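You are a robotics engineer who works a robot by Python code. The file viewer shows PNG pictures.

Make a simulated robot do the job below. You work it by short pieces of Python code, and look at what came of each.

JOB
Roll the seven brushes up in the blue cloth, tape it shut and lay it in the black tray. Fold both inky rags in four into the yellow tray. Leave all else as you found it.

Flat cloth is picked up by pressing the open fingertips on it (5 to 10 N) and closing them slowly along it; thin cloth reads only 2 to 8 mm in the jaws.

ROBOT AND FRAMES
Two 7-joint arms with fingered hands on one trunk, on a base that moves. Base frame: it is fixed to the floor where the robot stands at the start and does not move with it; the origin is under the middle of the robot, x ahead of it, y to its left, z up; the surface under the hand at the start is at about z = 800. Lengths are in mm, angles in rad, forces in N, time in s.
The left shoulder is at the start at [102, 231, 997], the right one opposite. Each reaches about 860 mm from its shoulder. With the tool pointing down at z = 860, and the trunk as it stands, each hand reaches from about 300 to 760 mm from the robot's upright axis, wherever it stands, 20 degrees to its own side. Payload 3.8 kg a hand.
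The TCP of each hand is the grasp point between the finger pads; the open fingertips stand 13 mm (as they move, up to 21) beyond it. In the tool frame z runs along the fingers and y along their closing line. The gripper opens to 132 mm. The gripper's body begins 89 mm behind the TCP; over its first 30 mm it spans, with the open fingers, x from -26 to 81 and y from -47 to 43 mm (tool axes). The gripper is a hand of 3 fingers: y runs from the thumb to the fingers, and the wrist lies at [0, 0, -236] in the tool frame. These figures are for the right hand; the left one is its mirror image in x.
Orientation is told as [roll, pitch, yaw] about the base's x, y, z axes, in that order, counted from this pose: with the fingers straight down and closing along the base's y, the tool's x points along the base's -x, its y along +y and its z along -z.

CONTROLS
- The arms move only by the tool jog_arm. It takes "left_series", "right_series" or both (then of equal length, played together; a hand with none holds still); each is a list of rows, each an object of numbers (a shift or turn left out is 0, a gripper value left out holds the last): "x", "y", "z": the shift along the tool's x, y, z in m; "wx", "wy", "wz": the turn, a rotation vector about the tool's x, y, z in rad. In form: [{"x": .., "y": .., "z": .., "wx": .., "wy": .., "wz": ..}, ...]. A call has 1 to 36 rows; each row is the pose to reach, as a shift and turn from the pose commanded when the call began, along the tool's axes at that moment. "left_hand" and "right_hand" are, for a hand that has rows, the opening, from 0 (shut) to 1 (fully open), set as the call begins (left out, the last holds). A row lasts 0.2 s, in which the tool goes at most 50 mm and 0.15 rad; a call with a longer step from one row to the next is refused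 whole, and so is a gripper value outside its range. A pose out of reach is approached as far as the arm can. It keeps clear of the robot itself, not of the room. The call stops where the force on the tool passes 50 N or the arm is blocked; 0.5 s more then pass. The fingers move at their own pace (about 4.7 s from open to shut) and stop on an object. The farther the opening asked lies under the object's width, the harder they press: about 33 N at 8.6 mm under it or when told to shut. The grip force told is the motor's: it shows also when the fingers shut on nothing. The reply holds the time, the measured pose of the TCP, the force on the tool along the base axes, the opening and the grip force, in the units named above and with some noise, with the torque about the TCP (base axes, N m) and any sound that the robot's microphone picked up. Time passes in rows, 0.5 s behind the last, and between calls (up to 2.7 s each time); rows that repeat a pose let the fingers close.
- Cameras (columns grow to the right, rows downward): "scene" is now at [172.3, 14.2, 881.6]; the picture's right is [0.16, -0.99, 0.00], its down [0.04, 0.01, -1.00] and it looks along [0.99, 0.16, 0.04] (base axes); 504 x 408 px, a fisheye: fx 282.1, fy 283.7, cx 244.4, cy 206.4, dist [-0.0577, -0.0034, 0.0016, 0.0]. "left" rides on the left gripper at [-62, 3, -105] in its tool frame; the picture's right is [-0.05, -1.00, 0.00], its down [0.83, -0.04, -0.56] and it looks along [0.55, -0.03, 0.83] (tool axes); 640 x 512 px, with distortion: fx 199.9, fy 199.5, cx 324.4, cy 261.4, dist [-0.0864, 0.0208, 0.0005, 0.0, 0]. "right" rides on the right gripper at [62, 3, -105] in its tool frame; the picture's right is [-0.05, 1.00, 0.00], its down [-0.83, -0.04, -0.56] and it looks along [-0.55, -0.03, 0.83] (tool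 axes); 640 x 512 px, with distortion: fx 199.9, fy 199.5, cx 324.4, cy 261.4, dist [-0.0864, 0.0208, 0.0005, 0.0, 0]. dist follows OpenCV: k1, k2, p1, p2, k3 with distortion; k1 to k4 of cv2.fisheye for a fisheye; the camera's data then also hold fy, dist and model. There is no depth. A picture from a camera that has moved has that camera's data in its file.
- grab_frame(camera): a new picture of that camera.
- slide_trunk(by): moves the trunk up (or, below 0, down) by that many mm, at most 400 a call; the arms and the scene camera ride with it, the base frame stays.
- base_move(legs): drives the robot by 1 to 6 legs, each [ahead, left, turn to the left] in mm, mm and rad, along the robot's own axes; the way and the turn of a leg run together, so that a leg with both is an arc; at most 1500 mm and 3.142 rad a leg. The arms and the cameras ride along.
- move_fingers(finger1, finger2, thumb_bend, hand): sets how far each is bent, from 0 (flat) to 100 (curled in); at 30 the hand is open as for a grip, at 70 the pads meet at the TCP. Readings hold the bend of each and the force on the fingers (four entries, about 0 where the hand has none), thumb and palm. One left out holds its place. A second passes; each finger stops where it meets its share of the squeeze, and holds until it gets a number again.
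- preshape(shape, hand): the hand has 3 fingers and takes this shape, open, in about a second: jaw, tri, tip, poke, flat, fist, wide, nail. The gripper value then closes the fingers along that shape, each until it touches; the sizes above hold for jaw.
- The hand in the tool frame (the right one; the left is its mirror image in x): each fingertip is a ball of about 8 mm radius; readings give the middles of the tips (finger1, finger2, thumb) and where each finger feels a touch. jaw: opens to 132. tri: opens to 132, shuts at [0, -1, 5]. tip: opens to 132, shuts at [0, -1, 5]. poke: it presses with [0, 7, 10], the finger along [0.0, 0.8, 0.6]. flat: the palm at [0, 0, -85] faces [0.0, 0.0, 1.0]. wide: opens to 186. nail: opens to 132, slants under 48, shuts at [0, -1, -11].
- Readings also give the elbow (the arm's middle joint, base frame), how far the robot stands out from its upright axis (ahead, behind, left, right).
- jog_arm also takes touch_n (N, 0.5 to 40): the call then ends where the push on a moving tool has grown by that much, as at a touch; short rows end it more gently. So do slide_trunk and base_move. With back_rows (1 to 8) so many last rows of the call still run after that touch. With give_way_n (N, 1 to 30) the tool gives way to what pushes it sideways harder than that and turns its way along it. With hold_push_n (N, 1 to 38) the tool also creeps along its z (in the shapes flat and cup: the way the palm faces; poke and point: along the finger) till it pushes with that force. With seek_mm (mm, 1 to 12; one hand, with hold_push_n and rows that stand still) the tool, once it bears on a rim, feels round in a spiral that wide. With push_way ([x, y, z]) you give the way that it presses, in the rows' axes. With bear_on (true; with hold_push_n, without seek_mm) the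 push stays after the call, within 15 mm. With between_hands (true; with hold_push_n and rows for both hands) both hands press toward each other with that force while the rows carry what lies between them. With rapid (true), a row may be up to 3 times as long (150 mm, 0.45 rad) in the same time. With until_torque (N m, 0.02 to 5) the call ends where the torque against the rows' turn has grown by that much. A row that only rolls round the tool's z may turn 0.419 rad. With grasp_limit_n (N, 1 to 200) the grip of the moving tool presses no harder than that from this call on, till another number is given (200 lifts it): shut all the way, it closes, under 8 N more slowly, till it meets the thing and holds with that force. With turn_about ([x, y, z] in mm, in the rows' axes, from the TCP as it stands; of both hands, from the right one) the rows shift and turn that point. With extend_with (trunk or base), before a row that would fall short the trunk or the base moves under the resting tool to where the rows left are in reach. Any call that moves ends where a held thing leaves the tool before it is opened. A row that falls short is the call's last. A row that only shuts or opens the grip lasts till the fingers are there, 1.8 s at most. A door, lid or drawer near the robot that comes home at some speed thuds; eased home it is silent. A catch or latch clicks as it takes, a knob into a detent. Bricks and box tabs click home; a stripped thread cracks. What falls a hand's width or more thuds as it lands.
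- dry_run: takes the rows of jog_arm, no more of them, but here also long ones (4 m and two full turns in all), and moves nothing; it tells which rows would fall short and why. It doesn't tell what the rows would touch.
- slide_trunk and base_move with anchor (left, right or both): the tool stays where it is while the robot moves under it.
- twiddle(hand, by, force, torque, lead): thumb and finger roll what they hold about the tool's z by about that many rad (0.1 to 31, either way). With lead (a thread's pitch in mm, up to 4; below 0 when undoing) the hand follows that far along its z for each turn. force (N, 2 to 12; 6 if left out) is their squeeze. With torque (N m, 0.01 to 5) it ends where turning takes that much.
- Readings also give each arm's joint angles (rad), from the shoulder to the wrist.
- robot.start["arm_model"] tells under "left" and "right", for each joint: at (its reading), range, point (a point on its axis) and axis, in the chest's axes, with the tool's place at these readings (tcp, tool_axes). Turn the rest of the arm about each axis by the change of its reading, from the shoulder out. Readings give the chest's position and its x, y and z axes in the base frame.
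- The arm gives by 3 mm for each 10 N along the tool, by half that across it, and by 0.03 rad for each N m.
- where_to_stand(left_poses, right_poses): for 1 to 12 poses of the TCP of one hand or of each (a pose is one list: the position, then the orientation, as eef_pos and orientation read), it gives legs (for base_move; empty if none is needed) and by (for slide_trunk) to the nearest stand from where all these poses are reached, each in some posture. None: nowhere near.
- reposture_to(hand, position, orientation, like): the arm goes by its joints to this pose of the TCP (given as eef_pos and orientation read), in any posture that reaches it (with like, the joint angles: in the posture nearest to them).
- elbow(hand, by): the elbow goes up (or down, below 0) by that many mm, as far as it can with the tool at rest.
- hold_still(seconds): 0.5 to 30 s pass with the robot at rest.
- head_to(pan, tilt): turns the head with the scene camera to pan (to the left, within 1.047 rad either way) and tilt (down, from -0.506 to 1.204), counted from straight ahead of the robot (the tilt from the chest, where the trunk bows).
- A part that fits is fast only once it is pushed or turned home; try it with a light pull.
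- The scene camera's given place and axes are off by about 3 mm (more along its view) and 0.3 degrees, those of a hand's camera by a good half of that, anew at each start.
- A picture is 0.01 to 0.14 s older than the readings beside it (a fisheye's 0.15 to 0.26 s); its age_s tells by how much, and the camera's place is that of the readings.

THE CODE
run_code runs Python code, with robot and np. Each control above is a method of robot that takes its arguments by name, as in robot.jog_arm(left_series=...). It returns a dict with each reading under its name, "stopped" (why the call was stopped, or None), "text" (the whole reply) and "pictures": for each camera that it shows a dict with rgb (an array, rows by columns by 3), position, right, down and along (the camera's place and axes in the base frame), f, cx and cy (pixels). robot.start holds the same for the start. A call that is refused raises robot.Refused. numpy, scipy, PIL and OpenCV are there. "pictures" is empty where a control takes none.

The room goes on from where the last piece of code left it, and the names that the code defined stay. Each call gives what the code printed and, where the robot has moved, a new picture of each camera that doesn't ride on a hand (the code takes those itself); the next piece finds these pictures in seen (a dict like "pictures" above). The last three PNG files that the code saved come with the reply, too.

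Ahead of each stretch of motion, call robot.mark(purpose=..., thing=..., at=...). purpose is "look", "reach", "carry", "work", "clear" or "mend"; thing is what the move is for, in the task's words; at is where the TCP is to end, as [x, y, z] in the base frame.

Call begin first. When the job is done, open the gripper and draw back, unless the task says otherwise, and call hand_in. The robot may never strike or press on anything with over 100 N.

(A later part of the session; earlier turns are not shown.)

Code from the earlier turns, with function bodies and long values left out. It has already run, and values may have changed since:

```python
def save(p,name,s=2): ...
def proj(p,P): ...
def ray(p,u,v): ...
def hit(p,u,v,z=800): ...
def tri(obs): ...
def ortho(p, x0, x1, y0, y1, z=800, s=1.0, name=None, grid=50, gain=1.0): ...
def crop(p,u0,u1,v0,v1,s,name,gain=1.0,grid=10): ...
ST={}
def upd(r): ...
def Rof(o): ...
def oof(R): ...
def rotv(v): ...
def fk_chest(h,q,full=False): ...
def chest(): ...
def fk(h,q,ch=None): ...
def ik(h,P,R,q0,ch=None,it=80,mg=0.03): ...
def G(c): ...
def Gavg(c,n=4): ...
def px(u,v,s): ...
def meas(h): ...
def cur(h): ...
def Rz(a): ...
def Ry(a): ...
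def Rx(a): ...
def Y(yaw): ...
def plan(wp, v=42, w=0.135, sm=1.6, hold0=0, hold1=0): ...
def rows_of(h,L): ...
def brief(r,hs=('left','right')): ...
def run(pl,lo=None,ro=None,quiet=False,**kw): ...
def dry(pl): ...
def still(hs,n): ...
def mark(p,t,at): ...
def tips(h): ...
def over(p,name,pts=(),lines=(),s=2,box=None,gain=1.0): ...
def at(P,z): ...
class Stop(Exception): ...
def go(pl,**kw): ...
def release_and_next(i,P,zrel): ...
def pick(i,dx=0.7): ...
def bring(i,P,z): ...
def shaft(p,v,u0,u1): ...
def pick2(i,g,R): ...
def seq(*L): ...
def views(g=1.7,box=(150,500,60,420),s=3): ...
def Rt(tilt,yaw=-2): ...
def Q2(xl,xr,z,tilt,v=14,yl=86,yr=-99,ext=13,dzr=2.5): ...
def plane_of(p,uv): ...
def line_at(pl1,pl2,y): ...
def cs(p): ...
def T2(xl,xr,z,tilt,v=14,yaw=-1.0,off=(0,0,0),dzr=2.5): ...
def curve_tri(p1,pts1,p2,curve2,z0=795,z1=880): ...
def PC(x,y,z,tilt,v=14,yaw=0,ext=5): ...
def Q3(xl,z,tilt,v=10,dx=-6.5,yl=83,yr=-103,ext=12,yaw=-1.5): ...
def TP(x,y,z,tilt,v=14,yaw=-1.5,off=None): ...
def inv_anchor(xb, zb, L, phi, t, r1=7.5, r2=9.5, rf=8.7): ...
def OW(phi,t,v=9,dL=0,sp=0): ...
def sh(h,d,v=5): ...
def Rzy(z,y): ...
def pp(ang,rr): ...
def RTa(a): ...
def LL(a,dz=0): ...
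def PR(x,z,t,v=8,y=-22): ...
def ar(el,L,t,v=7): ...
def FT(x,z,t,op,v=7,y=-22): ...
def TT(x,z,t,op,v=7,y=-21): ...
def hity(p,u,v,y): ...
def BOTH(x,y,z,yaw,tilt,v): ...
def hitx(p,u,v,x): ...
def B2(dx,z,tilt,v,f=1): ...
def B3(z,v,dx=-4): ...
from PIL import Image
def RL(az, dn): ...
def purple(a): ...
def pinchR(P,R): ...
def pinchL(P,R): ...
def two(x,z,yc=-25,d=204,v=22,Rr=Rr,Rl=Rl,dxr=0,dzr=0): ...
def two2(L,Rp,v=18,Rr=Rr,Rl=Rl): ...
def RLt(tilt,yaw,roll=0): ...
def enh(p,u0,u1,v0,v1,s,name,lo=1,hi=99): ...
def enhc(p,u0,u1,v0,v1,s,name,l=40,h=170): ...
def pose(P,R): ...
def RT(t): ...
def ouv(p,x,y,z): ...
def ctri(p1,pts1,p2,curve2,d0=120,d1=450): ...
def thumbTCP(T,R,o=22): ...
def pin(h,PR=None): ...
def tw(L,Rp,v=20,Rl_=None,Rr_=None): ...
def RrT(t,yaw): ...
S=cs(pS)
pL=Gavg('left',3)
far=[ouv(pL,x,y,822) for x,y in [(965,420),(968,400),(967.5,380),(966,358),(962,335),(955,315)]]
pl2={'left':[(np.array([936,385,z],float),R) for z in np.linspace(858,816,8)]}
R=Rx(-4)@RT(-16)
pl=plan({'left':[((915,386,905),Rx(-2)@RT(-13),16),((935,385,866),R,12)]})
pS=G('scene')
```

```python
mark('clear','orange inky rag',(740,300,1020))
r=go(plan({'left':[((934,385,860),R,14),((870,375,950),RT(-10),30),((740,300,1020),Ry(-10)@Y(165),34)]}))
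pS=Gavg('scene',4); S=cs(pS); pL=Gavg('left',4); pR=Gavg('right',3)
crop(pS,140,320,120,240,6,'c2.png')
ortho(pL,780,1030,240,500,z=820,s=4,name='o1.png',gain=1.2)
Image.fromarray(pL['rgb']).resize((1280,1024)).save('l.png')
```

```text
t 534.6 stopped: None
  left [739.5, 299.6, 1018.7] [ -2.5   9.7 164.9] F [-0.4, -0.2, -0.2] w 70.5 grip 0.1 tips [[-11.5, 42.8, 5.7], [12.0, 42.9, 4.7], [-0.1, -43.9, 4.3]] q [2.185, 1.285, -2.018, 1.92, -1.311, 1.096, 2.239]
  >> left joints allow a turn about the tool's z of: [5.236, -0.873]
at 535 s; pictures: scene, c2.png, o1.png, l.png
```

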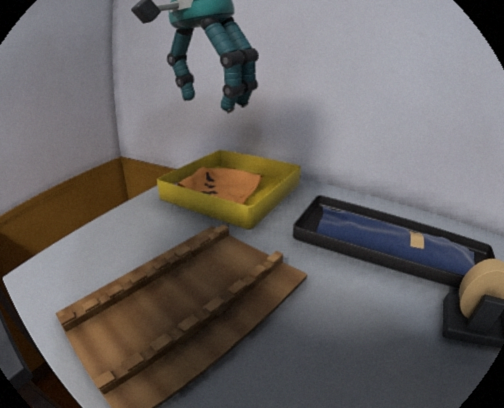

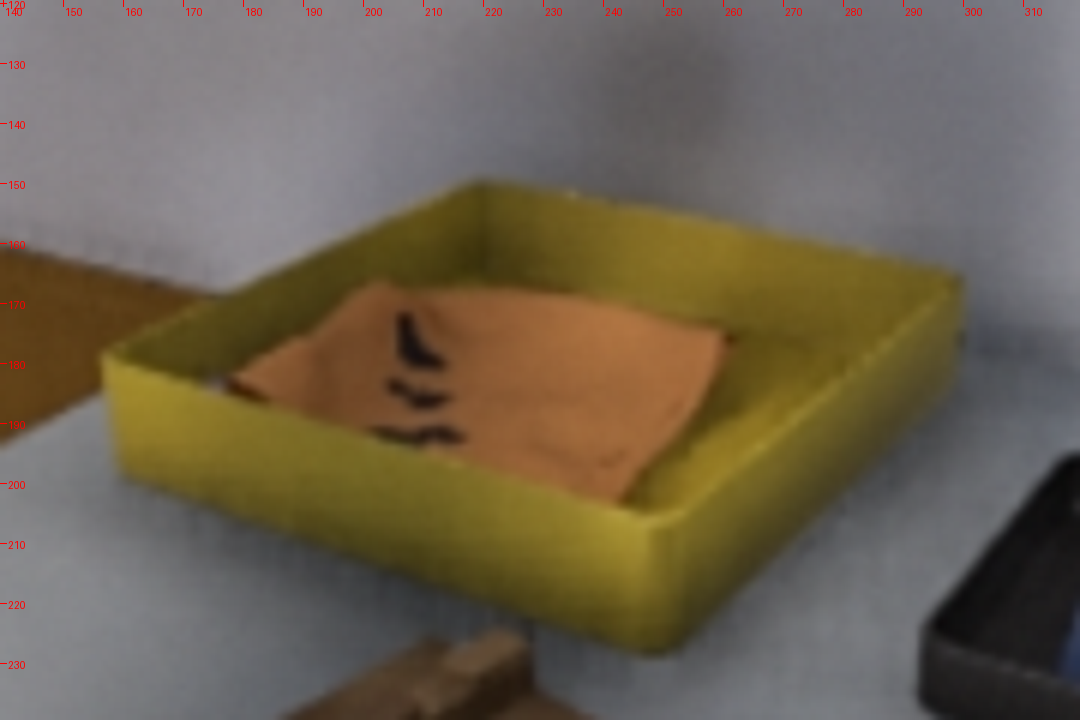

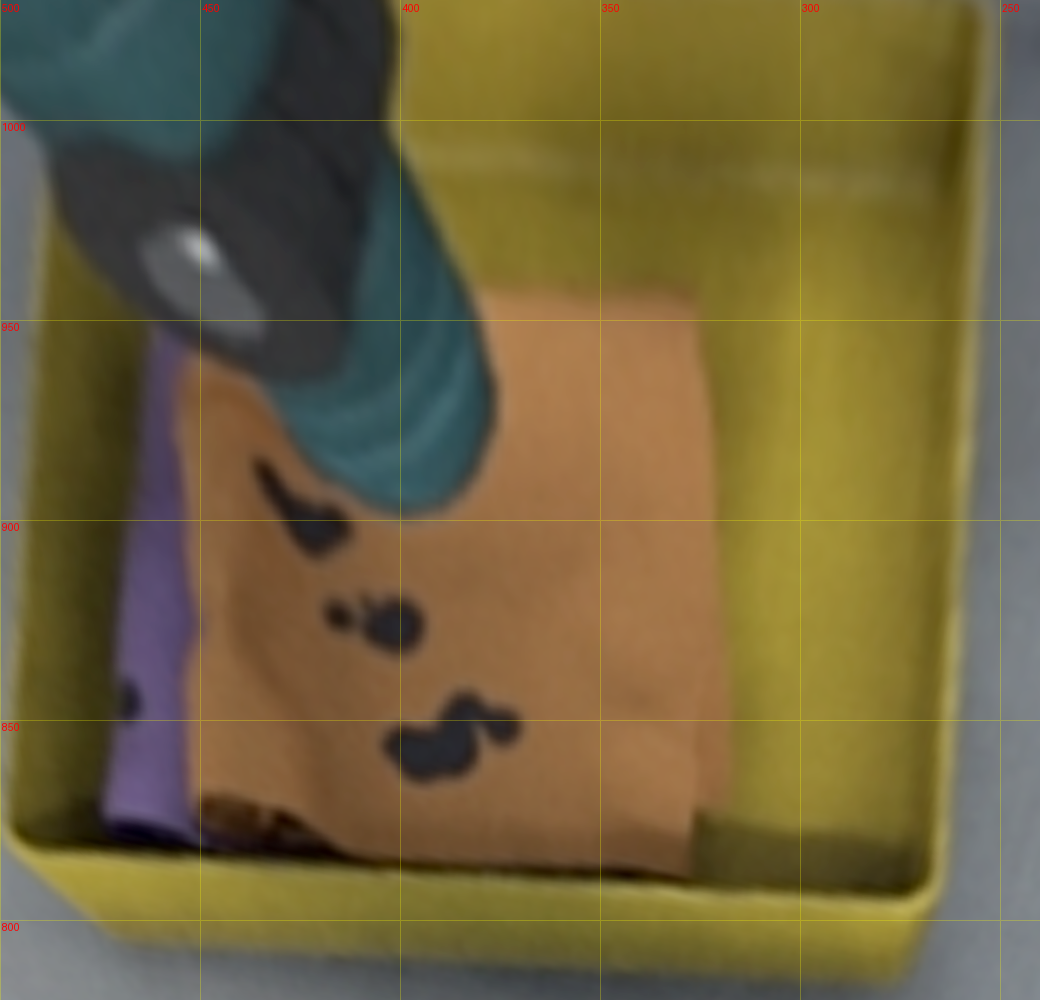

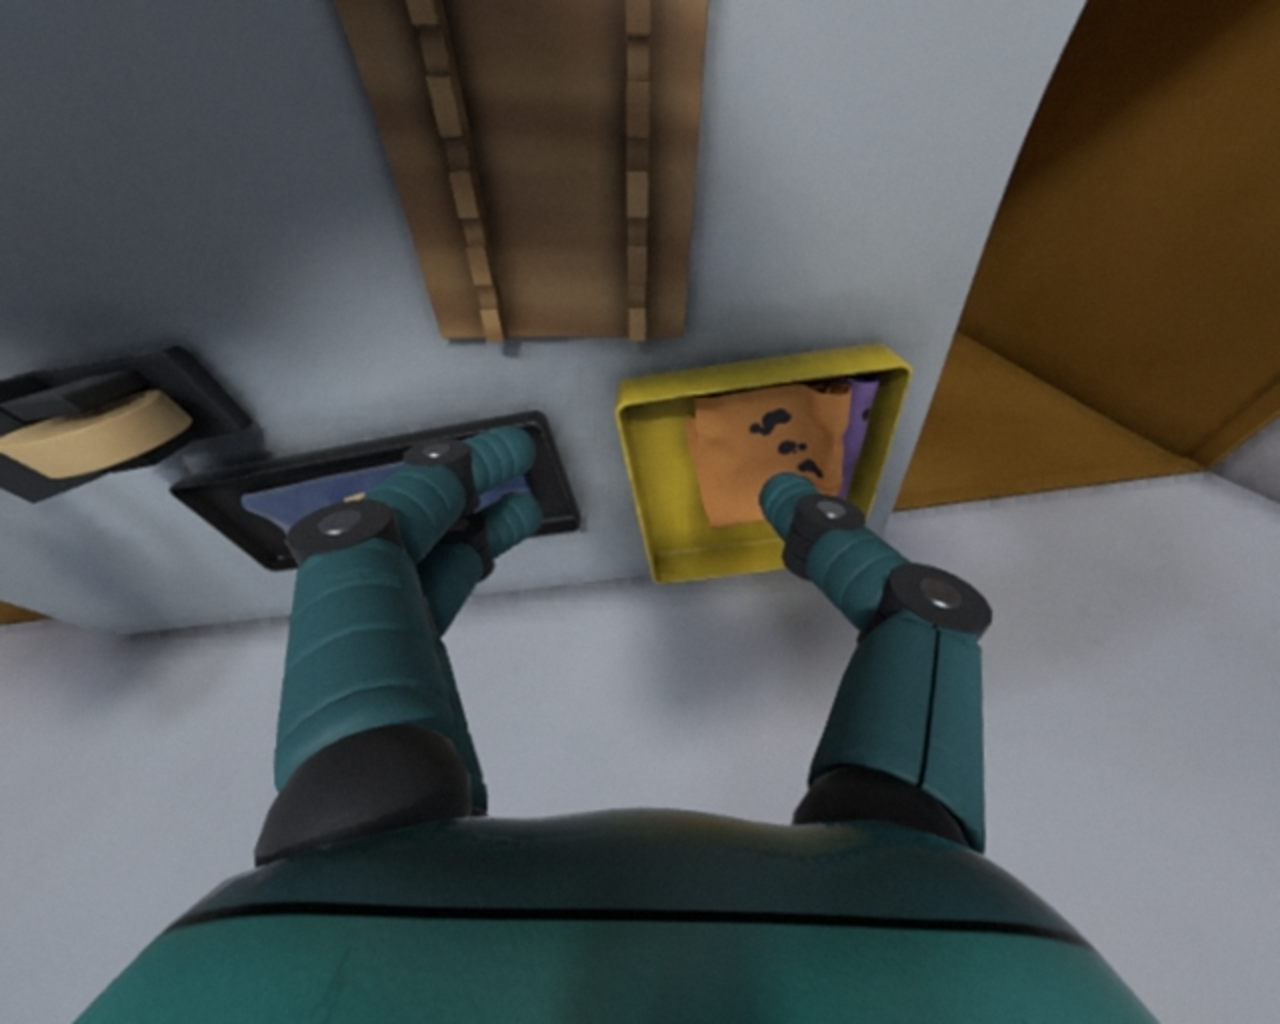

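```python
pS=Gavg('scene',5); S=cs(pS)
crop(pS,280,504,180,350,5,'c2.png',gain=1.5,grid=20)
print(meas('left')[0],ST['left_width'],meas('right')[0],ST['right_width'])
```

```text
[ 739.5  299.6 1018.7] 70.5 [ 627.  -286.7  999.9] 69.5
at 535 s; pictures: c2.png
```

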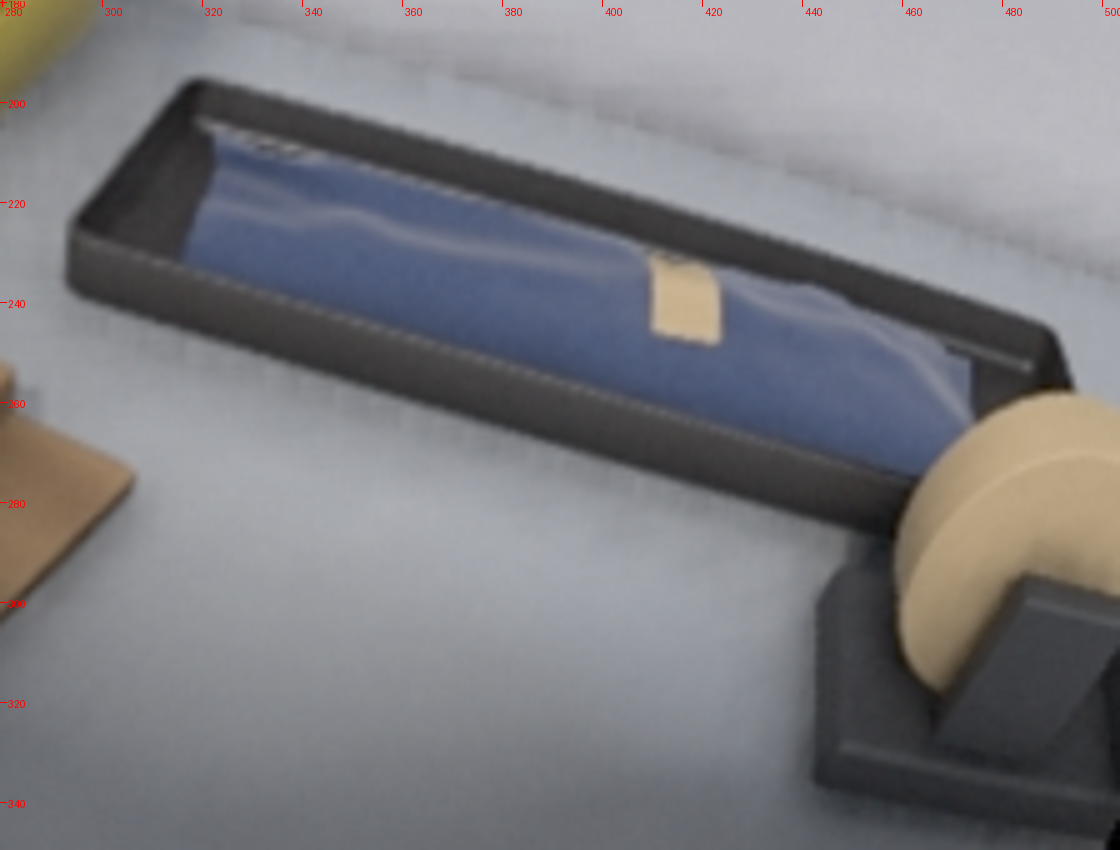

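Request:
hand_in()

```text
Handed in.
```

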